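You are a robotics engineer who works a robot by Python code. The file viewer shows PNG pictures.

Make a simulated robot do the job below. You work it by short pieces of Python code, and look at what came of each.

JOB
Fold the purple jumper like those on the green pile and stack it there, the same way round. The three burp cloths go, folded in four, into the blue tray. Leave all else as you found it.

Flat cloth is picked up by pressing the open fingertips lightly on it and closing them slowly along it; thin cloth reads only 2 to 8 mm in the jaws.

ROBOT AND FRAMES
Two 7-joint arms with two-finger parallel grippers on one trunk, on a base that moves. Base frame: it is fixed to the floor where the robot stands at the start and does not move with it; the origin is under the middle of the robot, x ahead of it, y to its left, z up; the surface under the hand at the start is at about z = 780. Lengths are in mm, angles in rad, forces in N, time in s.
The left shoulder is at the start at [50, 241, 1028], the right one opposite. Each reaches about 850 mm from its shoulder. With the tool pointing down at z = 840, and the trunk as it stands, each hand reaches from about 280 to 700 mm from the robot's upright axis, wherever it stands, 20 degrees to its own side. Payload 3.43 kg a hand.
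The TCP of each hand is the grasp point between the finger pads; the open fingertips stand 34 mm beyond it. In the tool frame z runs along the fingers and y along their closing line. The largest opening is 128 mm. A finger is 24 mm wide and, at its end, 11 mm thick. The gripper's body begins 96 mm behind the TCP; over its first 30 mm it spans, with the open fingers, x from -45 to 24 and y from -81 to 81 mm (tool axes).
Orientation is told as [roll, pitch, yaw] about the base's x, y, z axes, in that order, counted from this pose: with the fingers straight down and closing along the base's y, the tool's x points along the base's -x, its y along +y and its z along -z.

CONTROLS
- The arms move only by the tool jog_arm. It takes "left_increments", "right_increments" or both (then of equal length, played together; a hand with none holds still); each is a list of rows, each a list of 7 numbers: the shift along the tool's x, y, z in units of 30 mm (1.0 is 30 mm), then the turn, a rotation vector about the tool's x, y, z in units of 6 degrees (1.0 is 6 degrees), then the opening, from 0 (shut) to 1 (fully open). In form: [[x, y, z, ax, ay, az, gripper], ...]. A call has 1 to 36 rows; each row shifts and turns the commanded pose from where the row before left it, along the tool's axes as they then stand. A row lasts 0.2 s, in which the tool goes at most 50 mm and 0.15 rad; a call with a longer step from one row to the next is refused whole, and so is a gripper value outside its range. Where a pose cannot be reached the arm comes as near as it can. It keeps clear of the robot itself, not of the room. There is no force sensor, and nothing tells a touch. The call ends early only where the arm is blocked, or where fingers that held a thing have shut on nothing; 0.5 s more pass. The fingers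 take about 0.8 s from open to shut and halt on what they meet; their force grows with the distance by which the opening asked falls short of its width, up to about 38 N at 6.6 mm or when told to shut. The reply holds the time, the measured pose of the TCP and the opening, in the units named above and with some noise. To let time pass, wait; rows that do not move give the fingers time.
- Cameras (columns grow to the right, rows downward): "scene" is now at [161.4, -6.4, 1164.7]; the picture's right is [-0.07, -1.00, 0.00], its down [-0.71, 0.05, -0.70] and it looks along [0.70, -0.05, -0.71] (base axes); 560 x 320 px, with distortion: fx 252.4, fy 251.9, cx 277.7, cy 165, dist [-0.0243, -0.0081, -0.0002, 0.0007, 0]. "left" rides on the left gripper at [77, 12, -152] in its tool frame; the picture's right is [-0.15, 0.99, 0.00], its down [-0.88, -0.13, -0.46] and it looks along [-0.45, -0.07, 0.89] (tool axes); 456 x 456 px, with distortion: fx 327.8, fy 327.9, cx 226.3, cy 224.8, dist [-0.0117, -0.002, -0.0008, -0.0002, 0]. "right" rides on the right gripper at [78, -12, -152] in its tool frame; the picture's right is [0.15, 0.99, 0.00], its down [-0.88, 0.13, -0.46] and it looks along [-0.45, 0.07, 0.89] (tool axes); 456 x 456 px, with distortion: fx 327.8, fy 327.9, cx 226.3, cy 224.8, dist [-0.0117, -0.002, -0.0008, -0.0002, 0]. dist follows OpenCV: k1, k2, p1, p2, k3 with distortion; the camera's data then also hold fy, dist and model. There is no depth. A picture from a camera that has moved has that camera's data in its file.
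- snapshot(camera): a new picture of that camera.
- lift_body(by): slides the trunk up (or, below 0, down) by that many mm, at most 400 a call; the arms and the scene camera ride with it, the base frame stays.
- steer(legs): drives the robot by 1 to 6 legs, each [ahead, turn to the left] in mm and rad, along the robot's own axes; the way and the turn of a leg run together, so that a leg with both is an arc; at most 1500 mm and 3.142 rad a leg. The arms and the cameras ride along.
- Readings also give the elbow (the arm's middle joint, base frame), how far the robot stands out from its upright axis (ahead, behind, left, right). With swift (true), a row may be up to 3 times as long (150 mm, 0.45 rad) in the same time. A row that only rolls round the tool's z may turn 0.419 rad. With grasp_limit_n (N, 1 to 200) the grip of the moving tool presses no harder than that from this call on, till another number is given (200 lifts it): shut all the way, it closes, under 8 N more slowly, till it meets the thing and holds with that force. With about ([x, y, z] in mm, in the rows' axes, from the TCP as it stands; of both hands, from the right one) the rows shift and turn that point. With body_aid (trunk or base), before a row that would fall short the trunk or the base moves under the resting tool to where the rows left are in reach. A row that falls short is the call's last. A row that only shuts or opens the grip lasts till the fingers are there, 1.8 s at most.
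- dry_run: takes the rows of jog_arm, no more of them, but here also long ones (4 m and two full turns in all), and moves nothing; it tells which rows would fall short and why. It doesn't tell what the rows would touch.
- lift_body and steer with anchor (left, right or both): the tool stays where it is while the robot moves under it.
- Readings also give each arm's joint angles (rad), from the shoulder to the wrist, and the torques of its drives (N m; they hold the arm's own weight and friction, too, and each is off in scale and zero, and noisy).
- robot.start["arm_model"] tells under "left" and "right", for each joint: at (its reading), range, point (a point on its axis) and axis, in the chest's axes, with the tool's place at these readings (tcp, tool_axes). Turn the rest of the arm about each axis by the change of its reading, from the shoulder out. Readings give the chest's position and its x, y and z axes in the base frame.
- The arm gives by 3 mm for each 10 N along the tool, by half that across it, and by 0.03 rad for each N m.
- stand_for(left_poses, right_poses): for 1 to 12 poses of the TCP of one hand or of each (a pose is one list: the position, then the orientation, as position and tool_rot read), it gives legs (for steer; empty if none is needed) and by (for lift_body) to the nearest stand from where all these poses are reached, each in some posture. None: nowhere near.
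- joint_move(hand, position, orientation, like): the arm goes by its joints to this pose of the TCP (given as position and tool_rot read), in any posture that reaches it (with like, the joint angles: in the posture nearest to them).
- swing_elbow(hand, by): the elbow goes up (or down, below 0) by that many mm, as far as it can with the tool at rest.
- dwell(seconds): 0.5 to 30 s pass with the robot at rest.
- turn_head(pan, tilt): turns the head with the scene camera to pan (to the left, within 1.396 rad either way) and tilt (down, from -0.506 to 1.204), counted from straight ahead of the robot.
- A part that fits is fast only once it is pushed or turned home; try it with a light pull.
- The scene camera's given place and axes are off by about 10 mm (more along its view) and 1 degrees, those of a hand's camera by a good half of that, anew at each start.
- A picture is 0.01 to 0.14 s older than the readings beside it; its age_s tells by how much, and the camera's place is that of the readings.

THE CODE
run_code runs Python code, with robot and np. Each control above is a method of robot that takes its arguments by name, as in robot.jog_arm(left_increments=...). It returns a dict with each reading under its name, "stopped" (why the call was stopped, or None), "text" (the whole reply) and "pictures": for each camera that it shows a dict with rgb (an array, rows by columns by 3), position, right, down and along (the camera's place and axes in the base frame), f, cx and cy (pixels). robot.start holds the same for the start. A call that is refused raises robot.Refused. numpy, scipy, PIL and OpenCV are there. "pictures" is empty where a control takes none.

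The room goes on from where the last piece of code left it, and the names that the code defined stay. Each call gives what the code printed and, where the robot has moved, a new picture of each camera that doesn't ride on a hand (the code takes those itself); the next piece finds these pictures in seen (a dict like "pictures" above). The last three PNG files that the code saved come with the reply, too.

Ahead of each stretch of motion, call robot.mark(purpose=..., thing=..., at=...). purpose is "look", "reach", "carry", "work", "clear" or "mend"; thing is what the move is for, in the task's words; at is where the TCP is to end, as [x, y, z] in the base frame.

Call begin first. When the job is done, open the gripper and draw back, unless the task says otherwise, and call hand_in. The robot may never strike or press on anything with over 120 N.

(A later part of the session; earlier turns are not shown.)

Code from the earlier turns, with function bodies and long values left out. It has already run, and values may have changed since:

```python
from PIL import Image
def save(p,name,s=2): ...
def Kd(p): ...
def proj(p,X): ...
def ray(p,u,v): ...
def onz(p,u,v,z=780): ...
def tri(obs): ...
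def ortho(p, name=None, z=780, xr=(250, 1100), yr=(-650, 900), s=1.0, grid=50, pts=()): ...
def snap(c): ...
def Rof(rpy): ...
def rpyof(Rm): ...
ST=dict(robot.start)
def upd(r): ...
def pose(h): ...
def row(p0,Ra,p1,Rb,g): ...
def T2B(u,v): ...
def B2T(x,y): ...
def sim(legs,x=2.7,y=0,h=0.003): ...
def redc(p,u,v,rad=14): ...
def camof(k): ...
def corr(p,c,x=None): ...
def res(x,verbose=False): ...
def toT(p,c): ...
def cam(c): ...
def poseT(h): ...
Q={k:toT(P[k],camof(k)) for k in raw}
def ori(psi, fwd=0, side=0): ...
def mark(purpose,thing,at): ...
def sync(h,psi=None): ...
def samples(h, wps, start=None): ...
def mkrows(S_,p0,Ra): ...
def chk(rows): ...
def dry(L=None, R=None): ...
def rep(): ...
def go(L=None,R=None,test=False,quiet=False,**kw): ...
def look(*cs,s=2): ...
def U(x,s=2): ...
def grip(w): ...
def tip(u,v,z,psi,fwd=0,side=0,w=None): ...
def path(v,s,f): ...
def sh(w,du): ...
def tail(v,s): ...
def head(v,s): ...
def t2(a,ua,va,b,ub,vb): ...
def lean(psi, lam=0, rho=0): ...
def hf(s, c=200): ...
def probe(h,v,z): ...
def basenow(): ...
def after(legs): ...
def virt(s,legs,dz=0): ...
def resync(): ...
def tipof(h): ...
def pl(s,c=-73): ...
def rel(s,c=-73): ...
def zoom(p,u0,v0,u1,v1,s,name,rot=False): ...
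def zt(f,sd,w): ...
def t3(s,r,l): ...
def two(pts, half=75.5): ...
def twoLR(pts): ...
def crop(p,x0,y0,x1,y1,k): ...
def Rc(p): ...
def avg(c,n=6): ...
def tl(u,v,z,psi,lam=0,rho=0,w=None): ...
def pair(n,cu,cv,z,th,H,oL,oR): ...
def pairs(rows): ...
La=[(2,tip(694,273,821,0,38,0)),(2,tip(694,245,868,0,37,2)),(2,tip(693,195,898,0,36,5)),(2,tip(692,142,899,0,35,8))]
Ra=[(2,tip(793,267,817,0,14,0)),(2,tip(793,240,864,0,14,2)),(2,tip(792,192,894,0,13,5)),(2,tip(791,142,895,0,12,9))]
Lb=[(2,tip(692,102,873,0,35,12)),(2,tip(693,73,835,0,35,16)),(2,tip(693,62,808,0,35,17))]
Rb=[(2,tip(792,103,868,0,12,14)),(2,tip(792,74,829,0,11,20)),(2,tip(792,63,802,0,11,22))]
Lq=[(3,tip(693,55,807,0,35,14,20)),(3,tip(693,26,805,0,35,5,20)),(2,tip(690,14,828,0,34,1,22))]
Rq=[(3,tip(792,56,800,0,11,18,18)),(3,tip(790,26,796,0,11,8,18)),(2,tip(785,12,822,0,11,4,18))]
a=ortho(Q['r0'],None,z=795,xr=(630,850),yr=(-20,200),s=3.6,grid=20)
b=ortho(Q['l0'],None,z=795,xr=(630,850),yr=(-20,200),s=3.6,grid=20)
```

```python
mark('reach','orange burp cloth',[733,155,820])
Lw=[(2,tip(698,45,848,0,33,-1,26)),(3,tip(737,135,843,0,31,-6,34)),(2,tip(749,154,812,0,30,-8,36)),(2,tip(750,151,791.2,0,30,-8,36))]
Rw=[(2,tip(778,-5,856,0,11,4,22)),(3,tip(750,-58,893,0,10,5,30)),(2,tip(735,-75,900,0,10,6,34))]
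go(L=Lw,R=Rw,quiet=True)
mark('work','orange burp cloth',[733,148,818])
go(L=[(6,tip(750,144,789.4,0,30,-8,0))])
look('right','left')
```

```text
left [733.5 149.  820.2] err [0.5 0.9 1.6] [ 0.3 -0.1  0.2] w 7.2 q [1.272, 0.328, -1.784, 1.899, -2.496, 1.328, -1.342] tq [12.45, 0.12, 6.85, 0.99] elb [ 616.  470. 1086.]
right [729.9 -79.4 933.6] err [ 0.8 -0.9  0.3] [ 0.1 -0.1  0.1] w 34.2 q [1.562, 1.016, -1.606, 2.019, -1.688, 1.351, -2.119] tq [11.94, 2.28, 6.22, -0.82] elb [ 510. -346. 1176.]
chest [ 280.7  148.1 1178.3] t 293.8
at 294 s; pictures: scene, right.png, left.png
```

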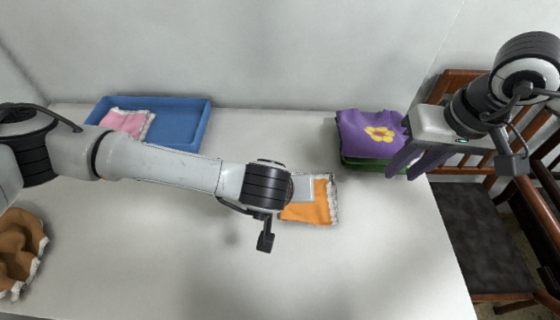

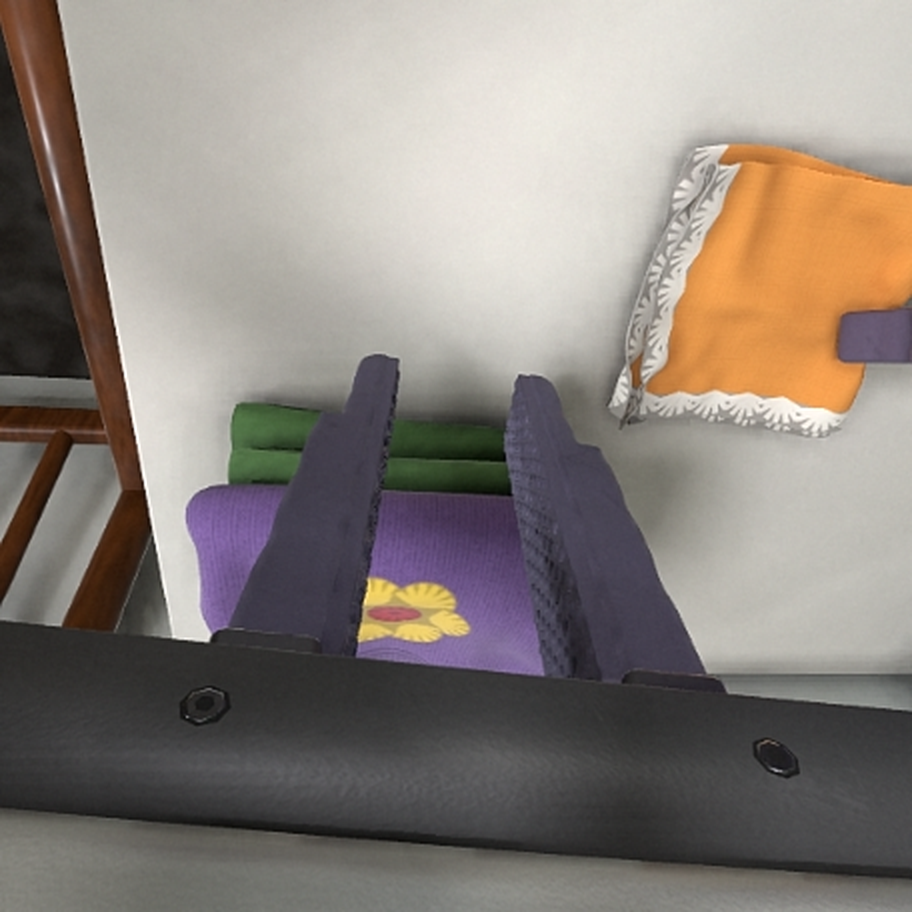

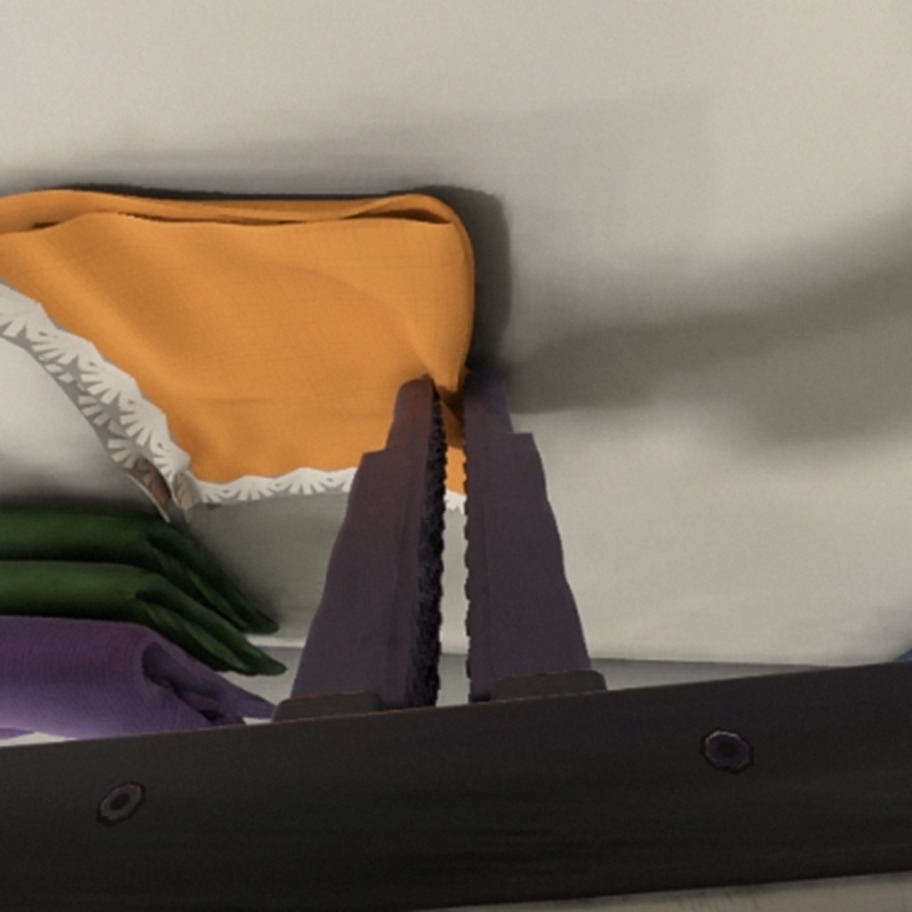

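```python
mark('carry','orange burp cloth',[937,432,975])
go(L=[(2,tip(752,155,830,0,30,-7)),(3,tip(778,205,925,0,30,-5)),(4,tip(865,322,975,0,30,-3)),(4,tip(945,418,968,0,30,-2)),(2,tip(954,432,945,0,30,-2))])
look('scene','left')
```

```text
left [937.4 433.7 975.7] err [0.4 0.7 1.3] [ 0.  -0.1  0. ] w 7.2 q [1.541, 0.798, -1.522, 1.41, -1.89, 1.154, -2.457] tq [14.74, 1.89, 7.29, 0.1] elb [ 562.  597. 1173.]
right [729.9 -79.5 933.6] err [ 0.8 -1.   0.3] [ 0.1 -0.1  0.1] w 34.2 q [1.562, 1.016, -1.606, 2.019, -1.688, 1.351, -2.119] tq [11.92, 2.14, 6.23, -0.75] elb [ 510. -346. 1176.]
chest [ 280.7  148.  1178.3] t 297.2
at 298 s; pictures: scene, scene.png, left.png
```

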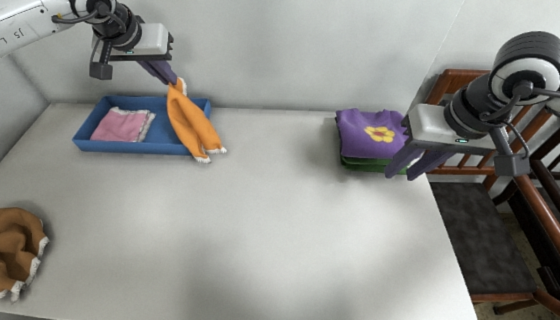

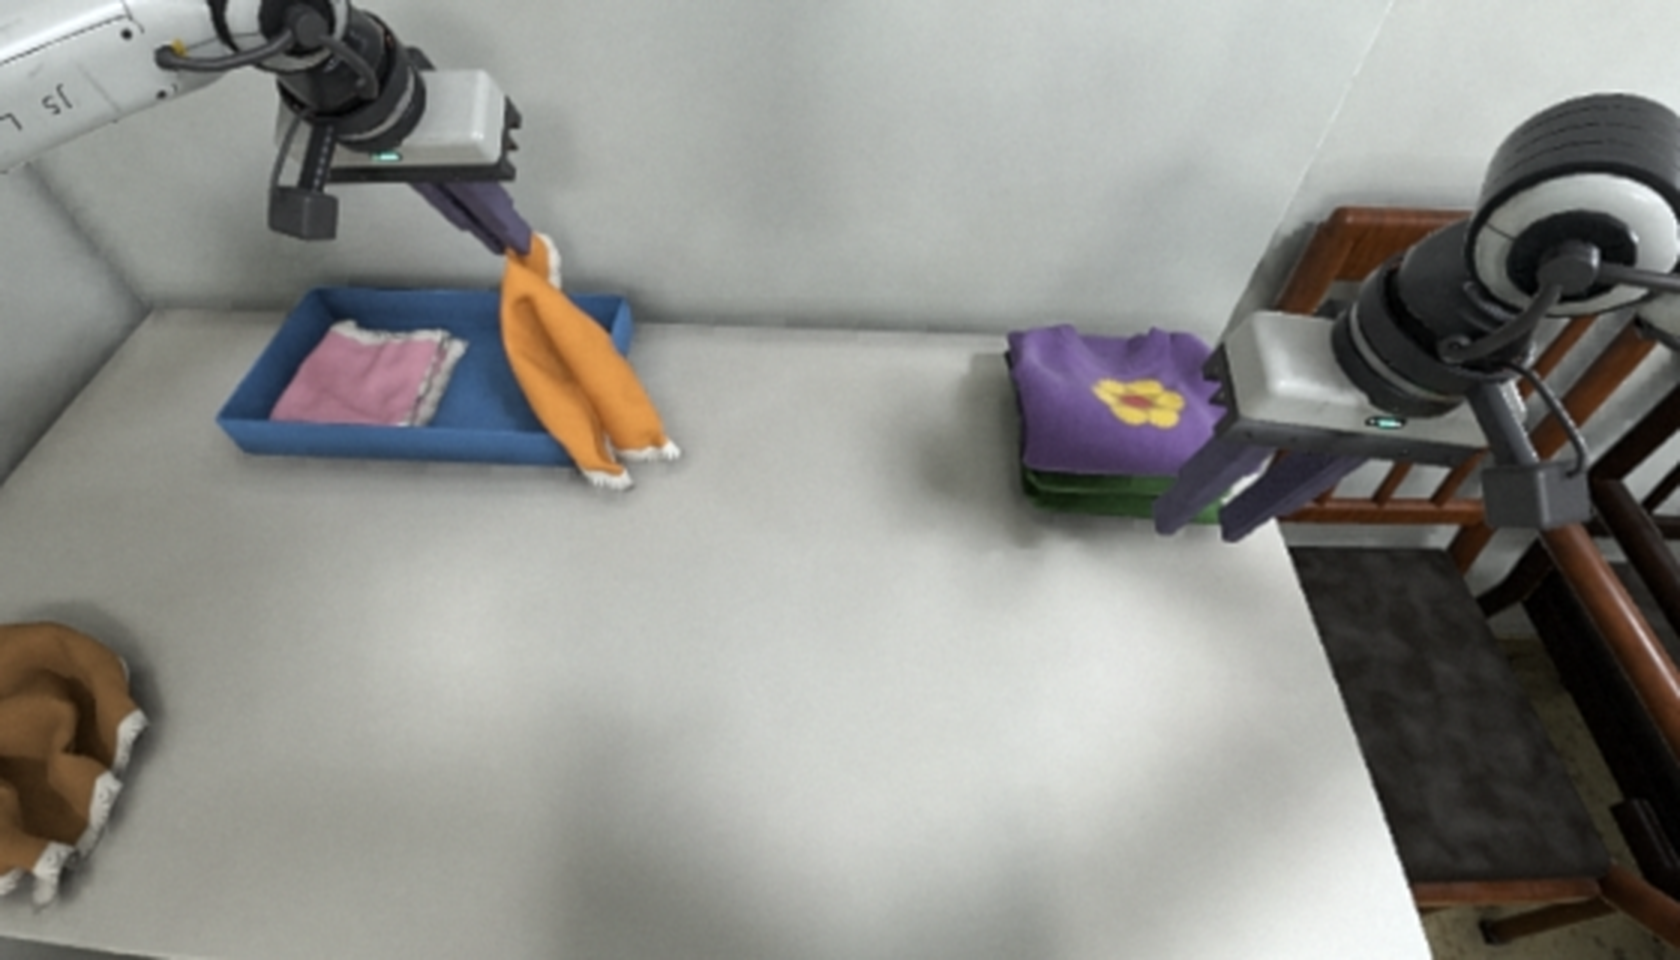

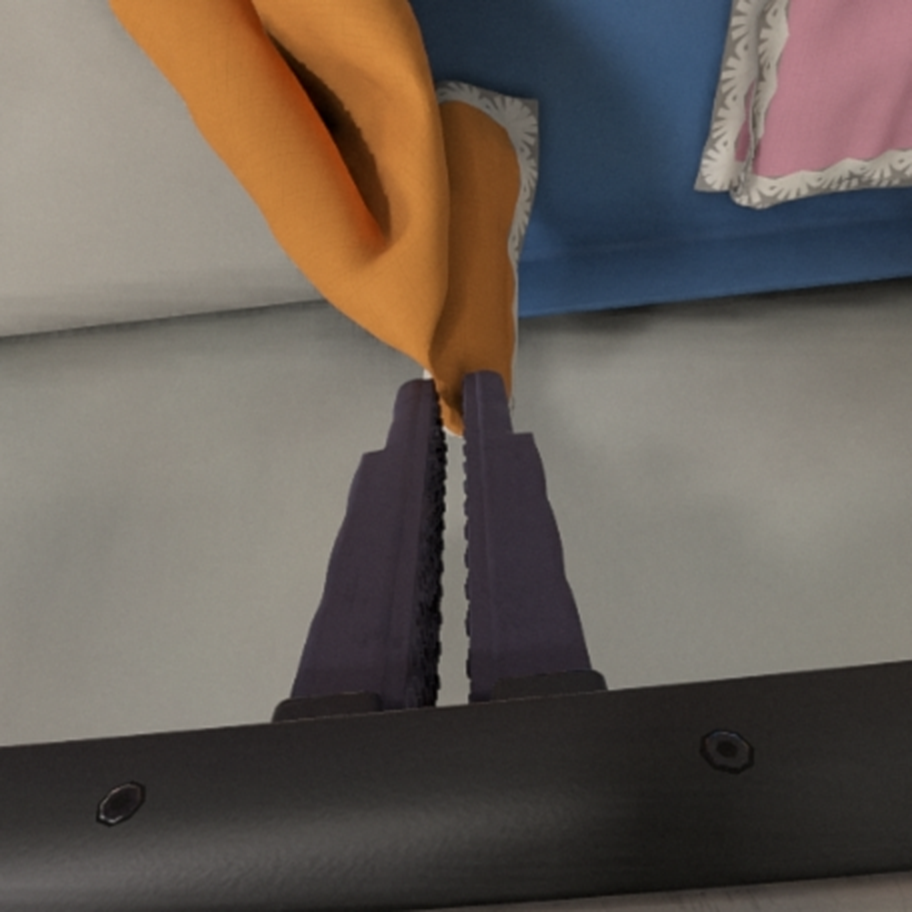

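```python
avg('scene',6); look('right')
zoom(Q['s'],150,65,245,175,9,'z1.png')
for px in ((610,486),(678,452),(632,485),(505,330),(545,235),(560,285)):
    r=ray(Q['s'],U(px[0],3),U(px[1],3)); o=Q['s']['position']
    print(px,[(o+r*(z_-o[2])/r[2]).round() for z_ in (790,830,870,910,950)])
print(Q['s']['position'])
for px in ((538,100),(385,250),(440,200),(180,100),(510,410)):
    r=ray(Q['l'],U(px[0]),U(px[1])); o=Q['l']['position']
    print(px,[(o+r*(z_-o[2])/r[2]).round() for z_ in (790,830,870,910,950)])
```

```text
(610, 486) [array([831., 362., 790.]), array([801., 346., 830.]), array([770., 330., 870.]), array([739., 314., 910.]), array([708., 298., 950.])]
(678, 452) [array([873., 310., 790.]), array([839., 298., 830.]), array([805., 286., 870.]), array([771., 274., 910.]), array([737., 261., 950.])]
(632, 485) [array([833., 343., 790.]), array([802., 329., 830.]), array([772., 314., 870.]), array([741., 299., 910.]), array([710., 285., 950.])]
(505, 330) [array([1030.,  519.,  790.]), array([984., 490., 830.]), array([938., 462., 870.]), array([892., 434., 910.]), array([846., 406., 950.])]
(545, 235) [array([1200.,  525.,  790.]), array([1141.,  496.,  830.]), array([1082.,  468.,  870.]), array([1022.,  439.,  910.]), array([963., 410., 950.])]
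(560, 285) [array([1107.,  482.,  790.]), array([1055.,  456.,  830.]), array([1003.,  431.,  870.]), array([951., 405., 910.]), array([899., 380., 950.])]
[ 433.86455461  153.00771395 1307.61471425]
(538, 100) [array([952., 474., 790.]), array([929., 470., 830.]), array([906., 467., 870.]), array([883., 463., 910.]), array([860., 459., 950.])]
(385, 250) [array([1021.,  394.,  790.]), array([988., 401., 830.]), array([955., 409., 870.]), array([922., 417., 910.]), array([889., 425., 950.])]
(440, 200) [array([995., 426., 790.]), array([966., 429., 830.]), array([937., 432., 870.]), array([907., 435., 910.]), array([878., 439., 950.])]
(180, 100) [array([931., 325., 790.]), array([911., 343., 830.]), array([891., 361., 870.]), array([871., 378., 910.]), array([851., 396., 950.])]
(510, 410) [array([1174.,  452.,  790.]), array([1119.,  451.,  830.]), array([1064.,  451.,  870.]), array([1008.,  450.,  910.]), array([953., 449., 950.])]
at 298 s; pictures: right.png, z1.png
```

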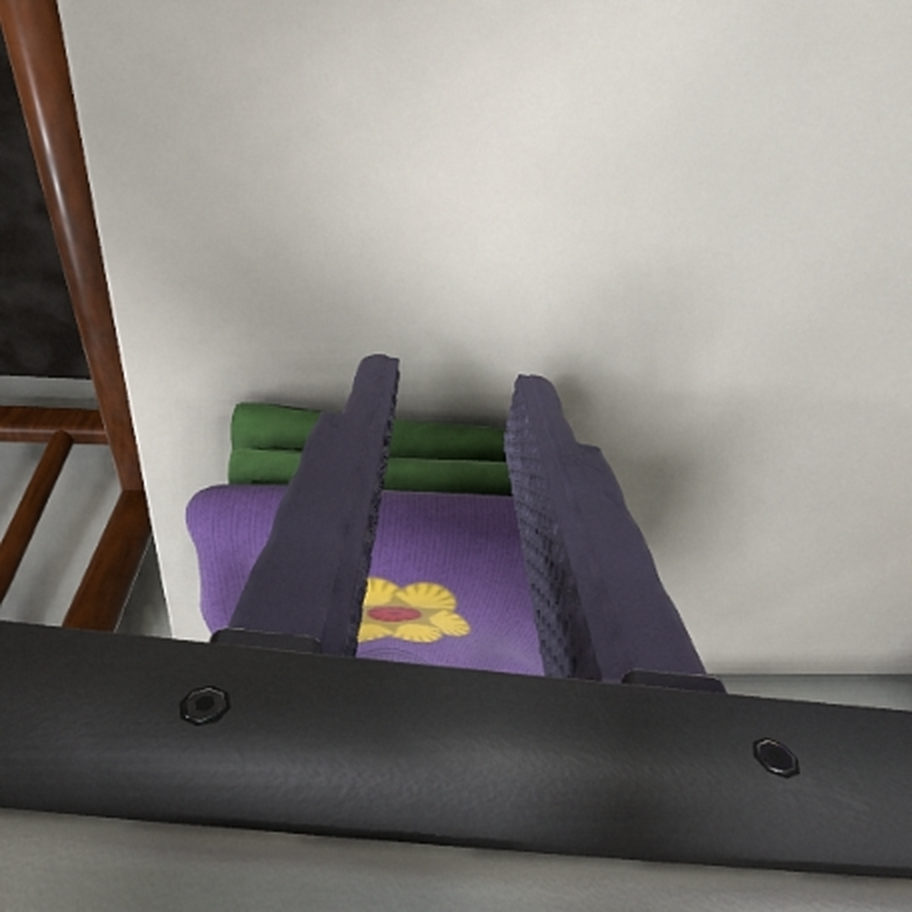

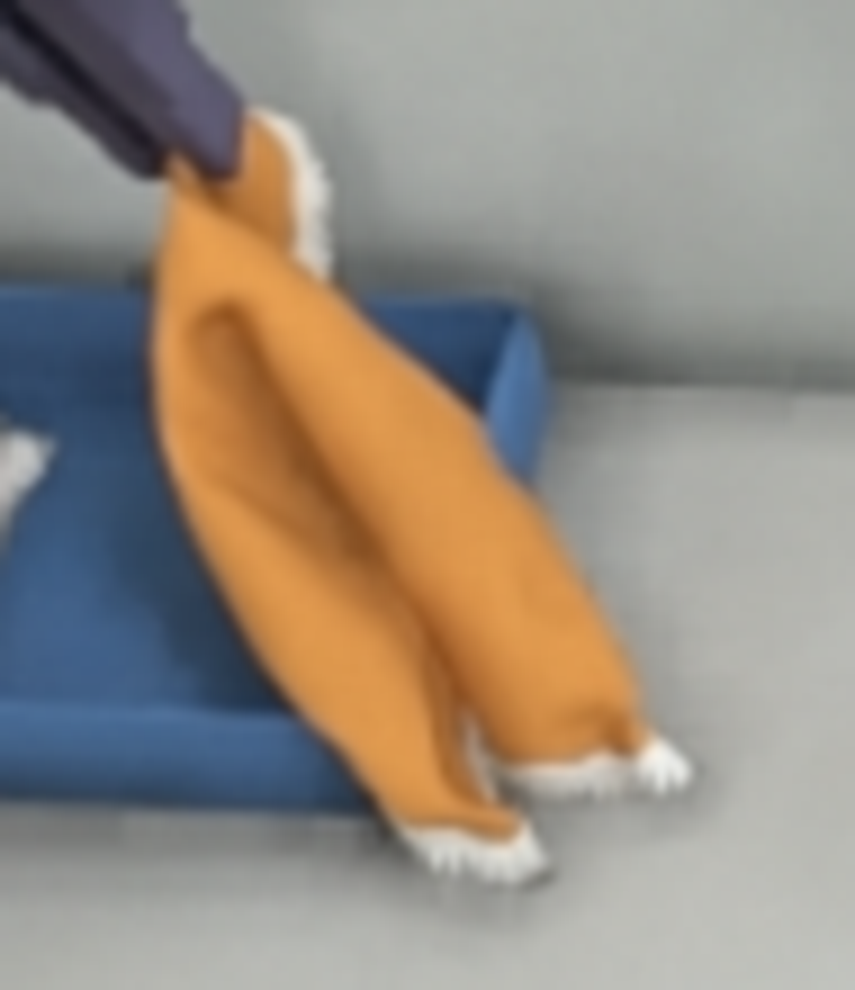

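```python
mark('mend','orange burp cloth',[785,215,1085])
go(L=[(3,tip(925,405,1010,0,30,-3)),(4,tip(850,300,1058,0,30,-5)),(4,tip(802,212,1055,0,30,-6))])
look('scene','left','right')
```

```text
left [ 785.1  215.2 1085.8] err [0.1 0.1 1.5] [0.3 0.2 0.1] w 7.2 q [1.784, 0.517, -1.447, 1.904, -1.819, 1.543, -1.726] tq [12.62, 1.83, 7.63, -1.51] elb [ 604.  525. 1239.]
right [729.2 -79.1 933.4] err [ 0.1 -0.6  0.1] [ 0.1 -0.1  0.1] w 34.2 q [1.562, 1.016, -1.606, 2.023, -1.688, 1.353, -2.117] tq [11.69, 2.76, 6.23, -0.75] elb [ 510. -346. 1175.]
chest [ 280.6  148.2 1177.6] t 300.6
at 302 s; pictures: scene, scene.png, left.png, right.png
```

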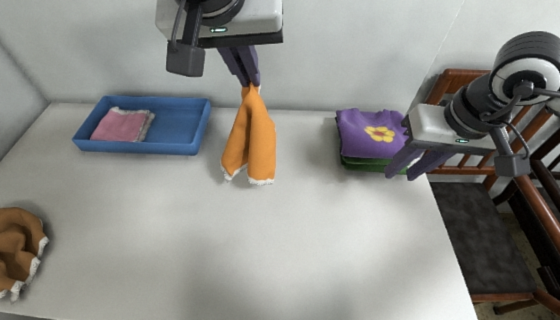

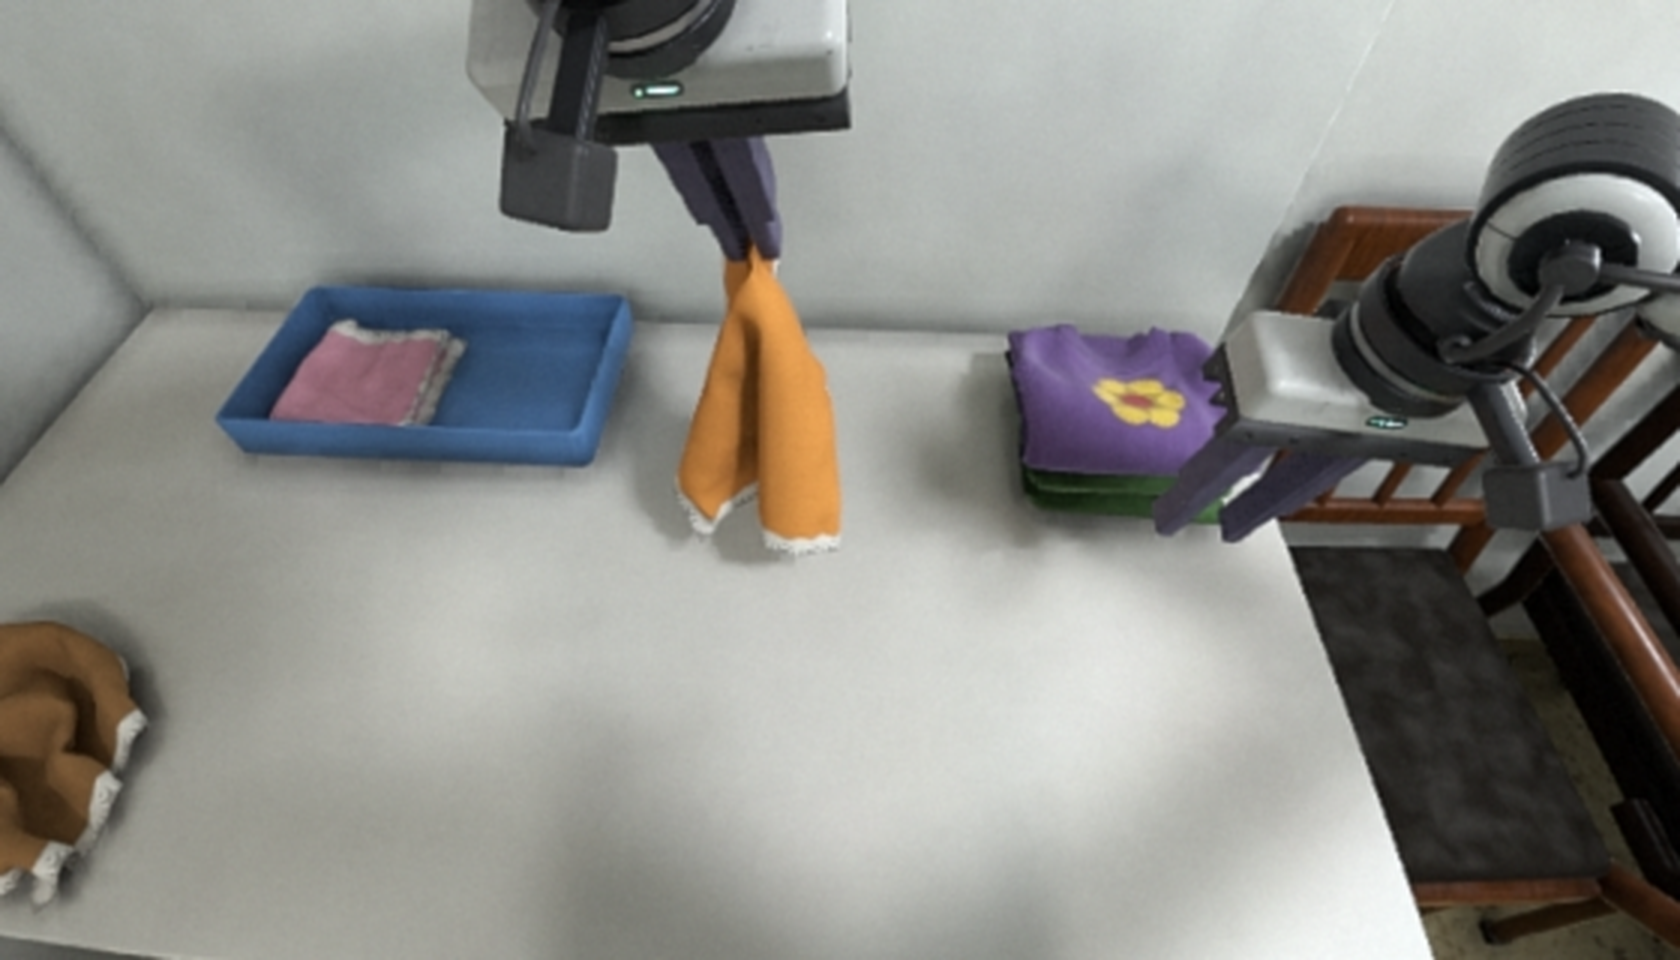

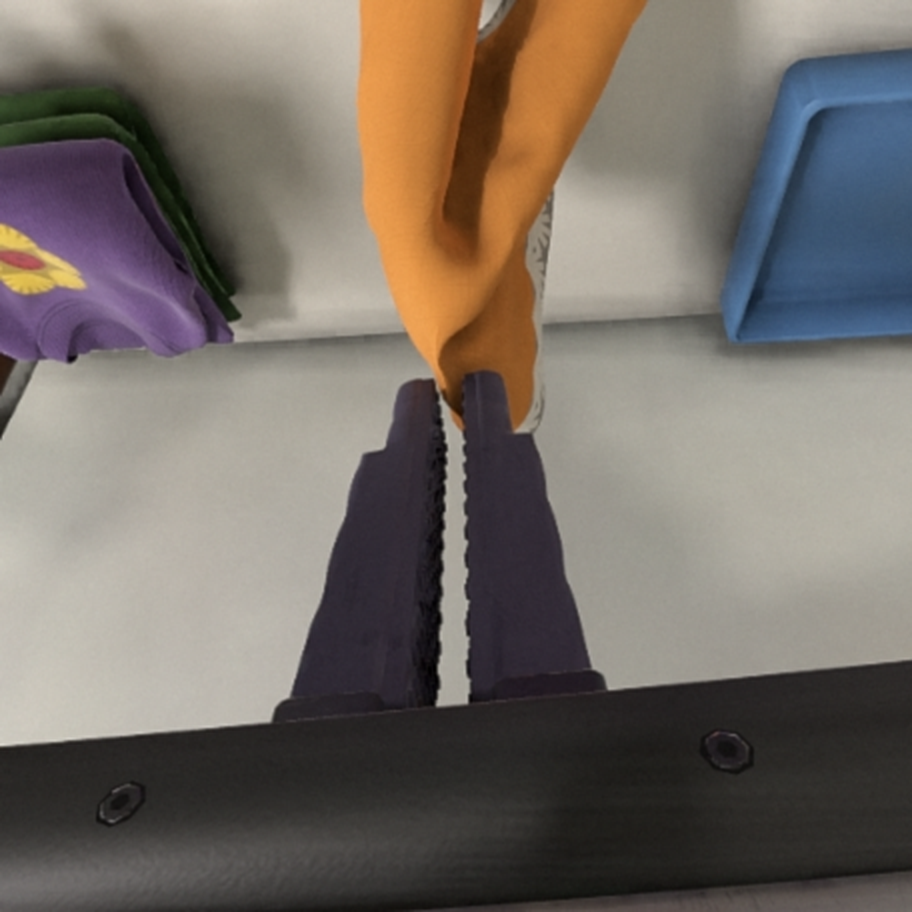

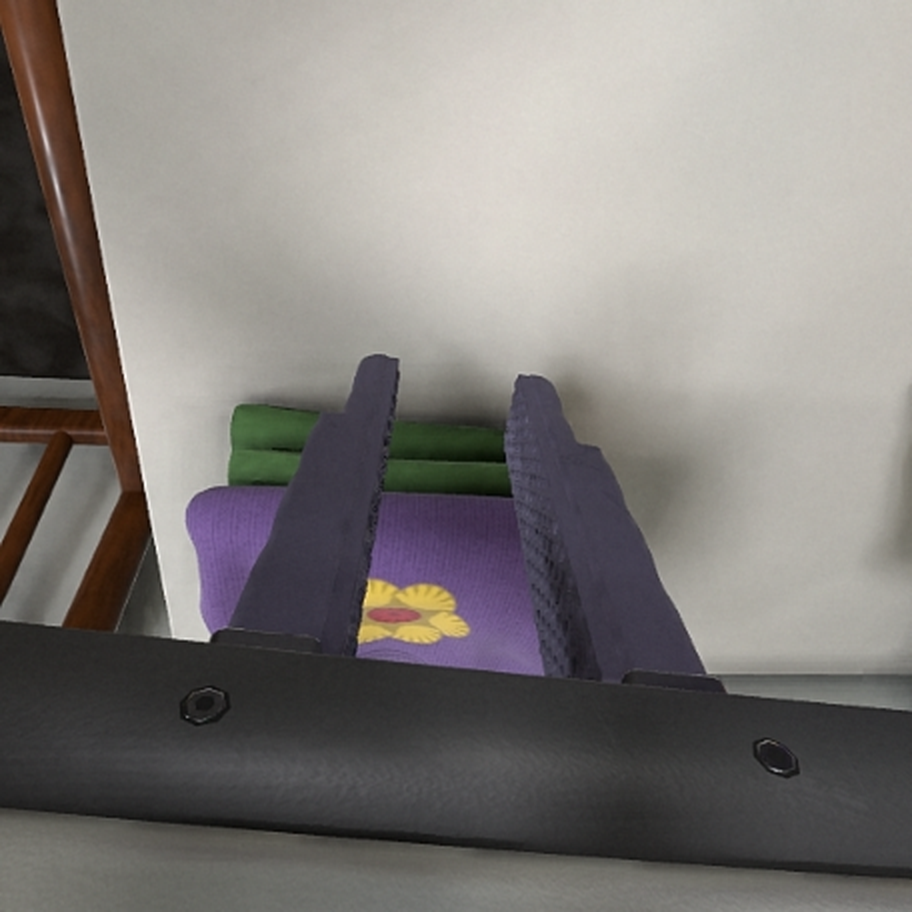

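```python
avg('scene',8)
zoom(Q['s'],215,75,295,195,9,'z1.png')
zoom(Q['s'],220,150,290,190,20,'z2.png')
for px in ((700,535),(680,485),(755,490),(765,540),(840,545),(790,555)):
    r=ray(Q['s'],U(px[0],3),U(px[1],3)); o=Q['s']['position']
    X=[o+r*(z_-o[2])/r[2] for z_ in (810,830,850,870)]
    print(px,[(x.round(),round(np.linalg.norm(x-[802,212,1055]))) for x in X])
```

```text
(700, 535) [(array([770., 271., 810.]), 254), (array([757., 266., 830.]), 236), (array([743., 262., 850.]), 219), (array([729., 257., 870.]), 204)]
(680, 485) [(array([820., 296., 810.]), 259), (array([804., 290., 830.]), 238), (array([789., 284., 850.]), 218), (array([773., 278., 870.]), 199)]
(755, 490) [(array([818., 232., 810.]), 246), (array([802., 229., 830.]), 226), (array([787., 226., 850.]), 206), (array([771., 223., 870.]), 188)]
(765, 540) [(array([768., 219., 810.]), 247), (array([755., 216., 830.]), 230), (array([741., 214., 850.]), 214), (array([728., 211., 870.]), 199)]
(840, 545) [(array([766., 160., 810.]), 253), (array([753., 159., 830.]), 236), (array([740., 159., 850.]), 221), (array([726., 159., 870.]), 207)]
(790, 555) [(array([755., 198., 810.]), 250), (array([742., 196., 830.]), 233), (array([729., 195., 850.]), 218), (array([716., 193., 870.]), 205)]
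at 306 s; pictures: z1.png, z2.png
```

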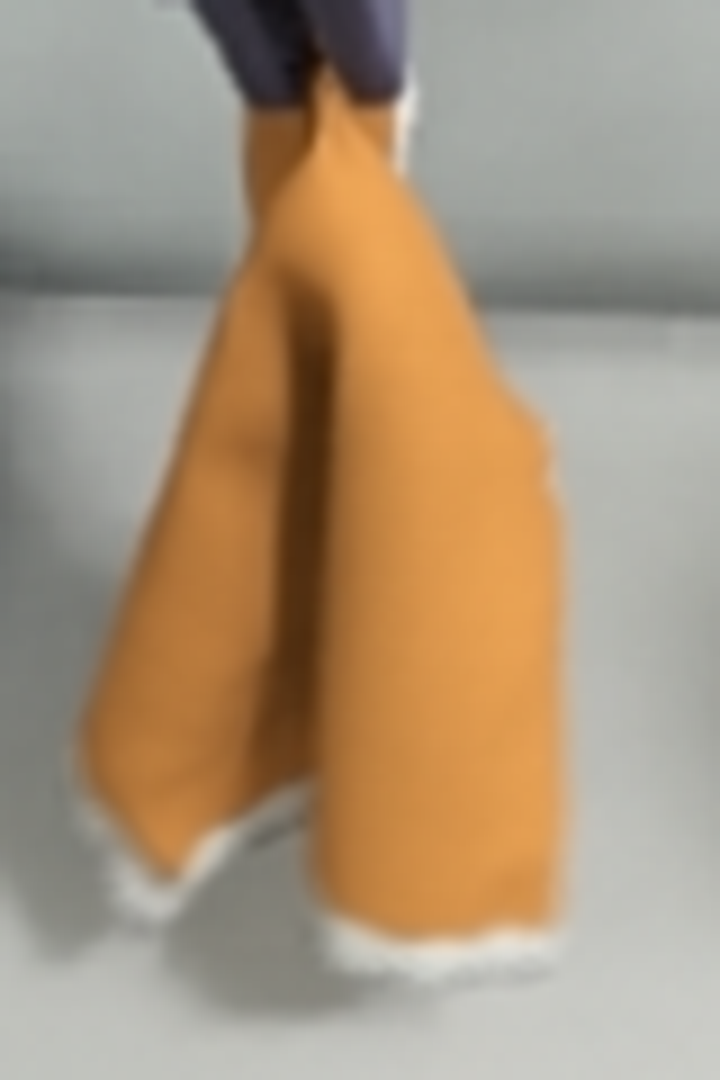

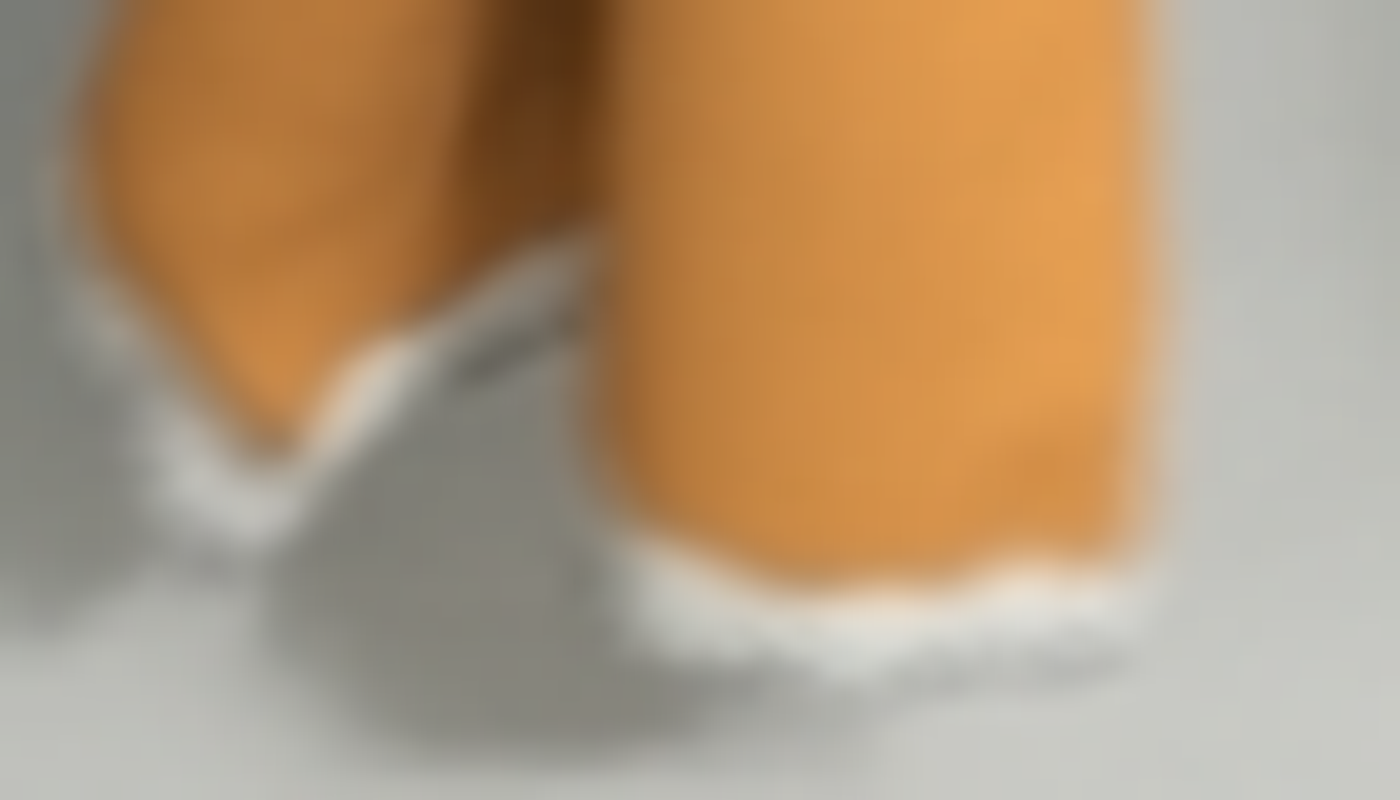

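```python
mark('mend','orange burp cloth',[595,170,840])
Lw=[(3,tip(815,170,1035,0,30,-6)),(2,tip(798,166,1000,0,28,-6)),(3,tip(735,166,945,0,22,-6)),(3,tip(665,166,878,0,15,-6)),(3,tip(615,166,828,0,10,-6)),(2,tip(598,166,812,0,8,-6))]
go(L=Lw)
look('scene','left','right')
```

```text
left [593.9 169.9 847. ] err [0.6 0.4 1.5] [-0.1  0.  -0.2] w 7.2 q [1.354, 0.389, -1.74, 2.183, -2.042, 1.419, -1.293] tq [10.54, 1.63, 5.97, 1.13] elb [ 618.  488. 1111.]
right [729.2 -79.2 933.4] err [ 0.1 -0.7  0.1] [ 0.1 -0.1  0.1] w 34.2 q [1.562, 1.018, -1.606, 2.023, -1.688, 1.351, -2.117] tq [11.91, 2.13, 6.14, -0.65] elb [ 510. -346. 1175.]
chest [ 280.7  148.1 1177.6] t 310.0
at 310 s; pictures: scene, scene.png, left.png, right.png
```

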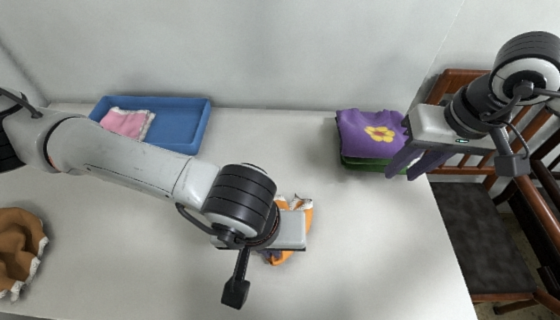

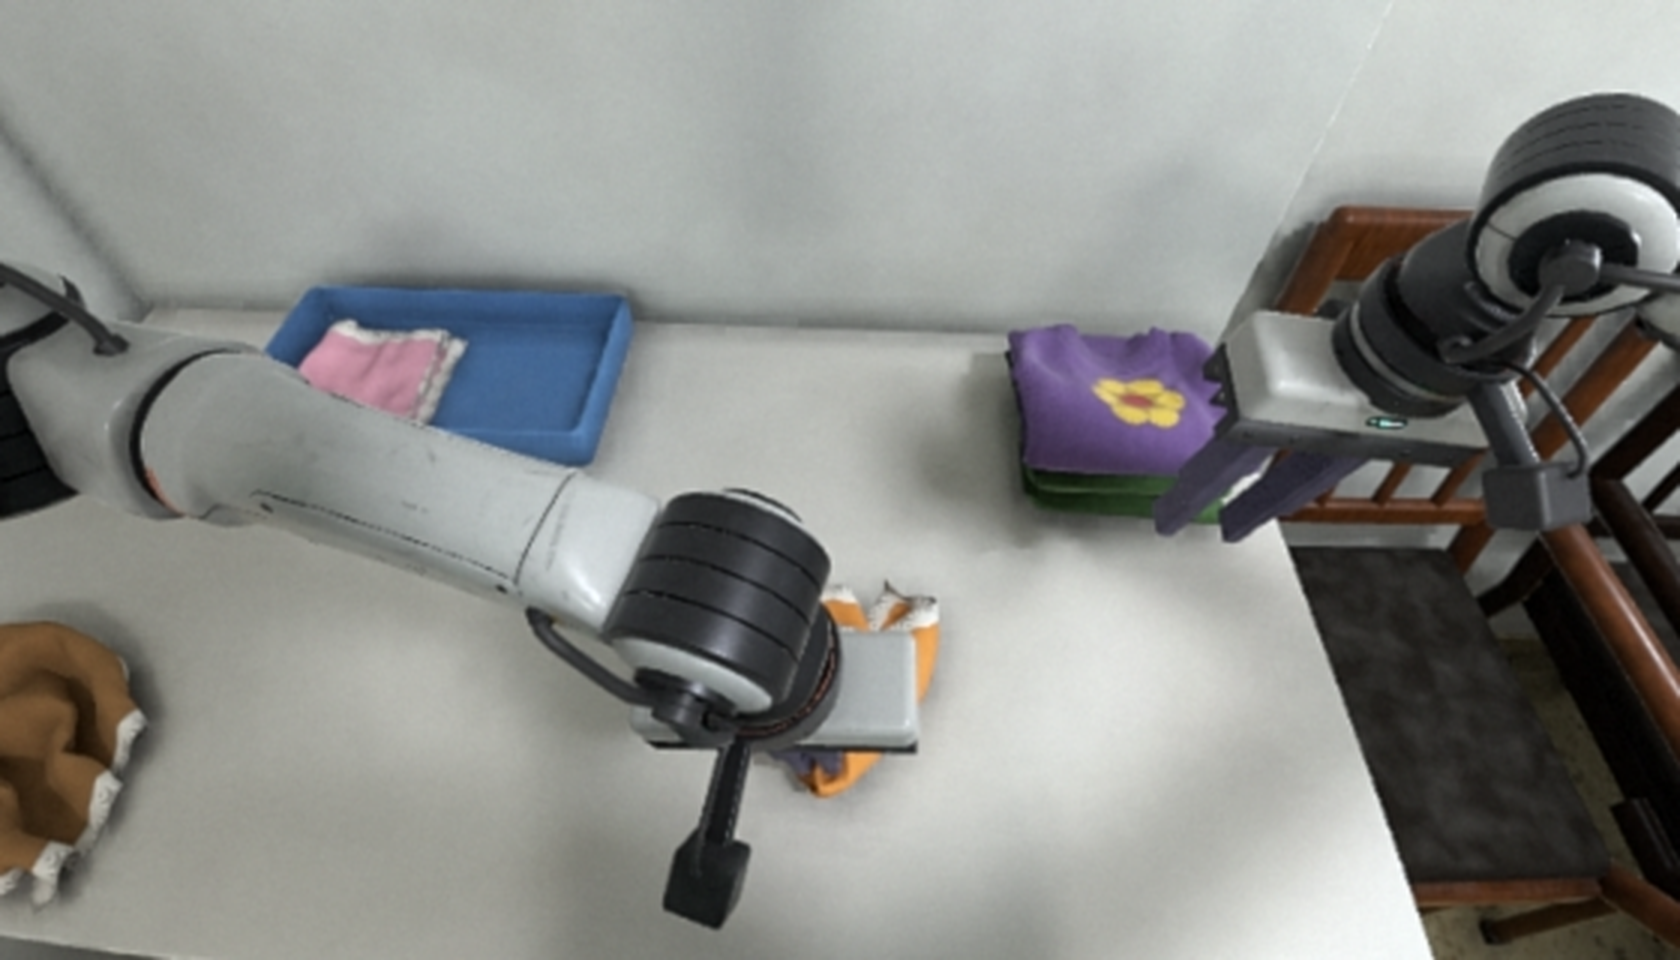

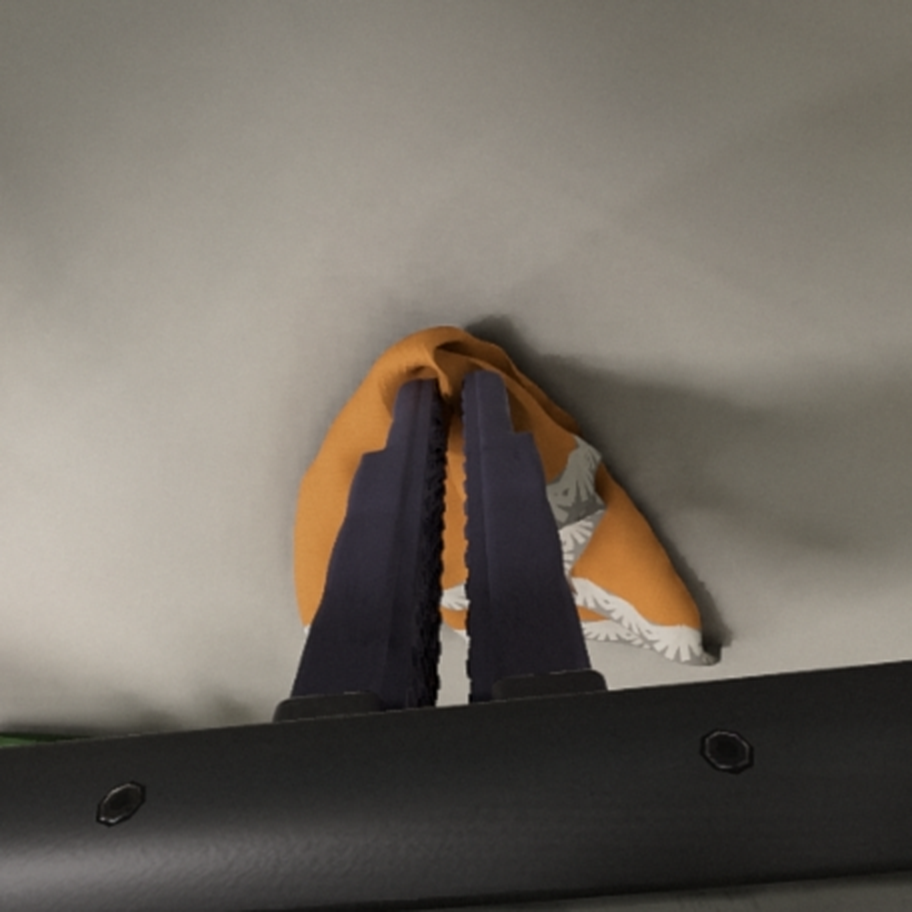

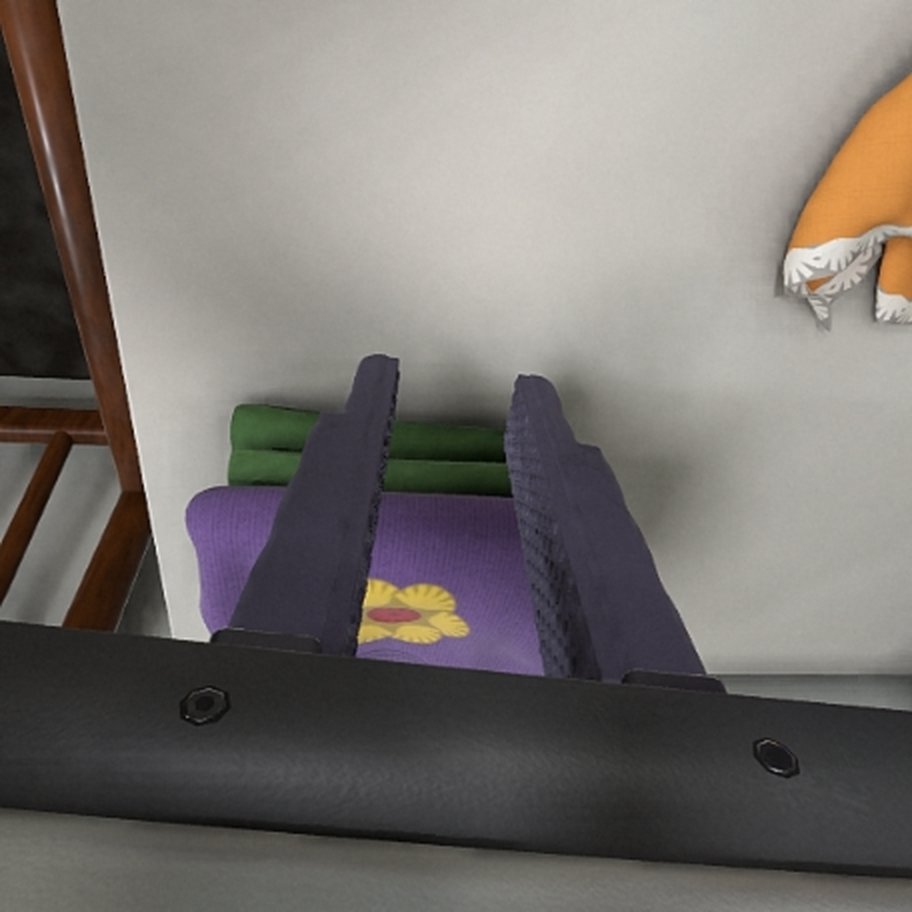

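```python
mark('mend','orange burp cloth',[700,270,915])
go(L=[(3,tip(598,167,820,0,8,-6,26)),(2,tip(606,176,858,0,8,-7,32)),(4,tip(705,258,882,0,10,-10,34))])
avg('scene',6); look('left','right'); save(Q['s'],'scene.png',3)
```

```text
left [698.7 264.2 916.5] err [-0.4  0.4  1.5] [-0.   0.  -0.2] w 33.2 q [1.491, 0.773, -1.593, 2.096, -1.791, 1.321, -1.784] tq [11.78, 0.94, 6.86, -0.05] elb [ 566.  591. 1159.]
right [729.2 -79.3 933.4] err [ 0.1 -0.8  0.1] [ 0.1 -0.1  0.1] w 34.2 q [1.56, 1.018, -1.606, 2.023, -1.689, 1.349, -2.115] tq [12.06, 1.9, 6.2, -0.77] elb [ 510. -346. 1176.]
chest [ 280.7  148.  1178.5] t 312.8
at 313 s; pictures: scene, left.png, right.png, scene.png
```

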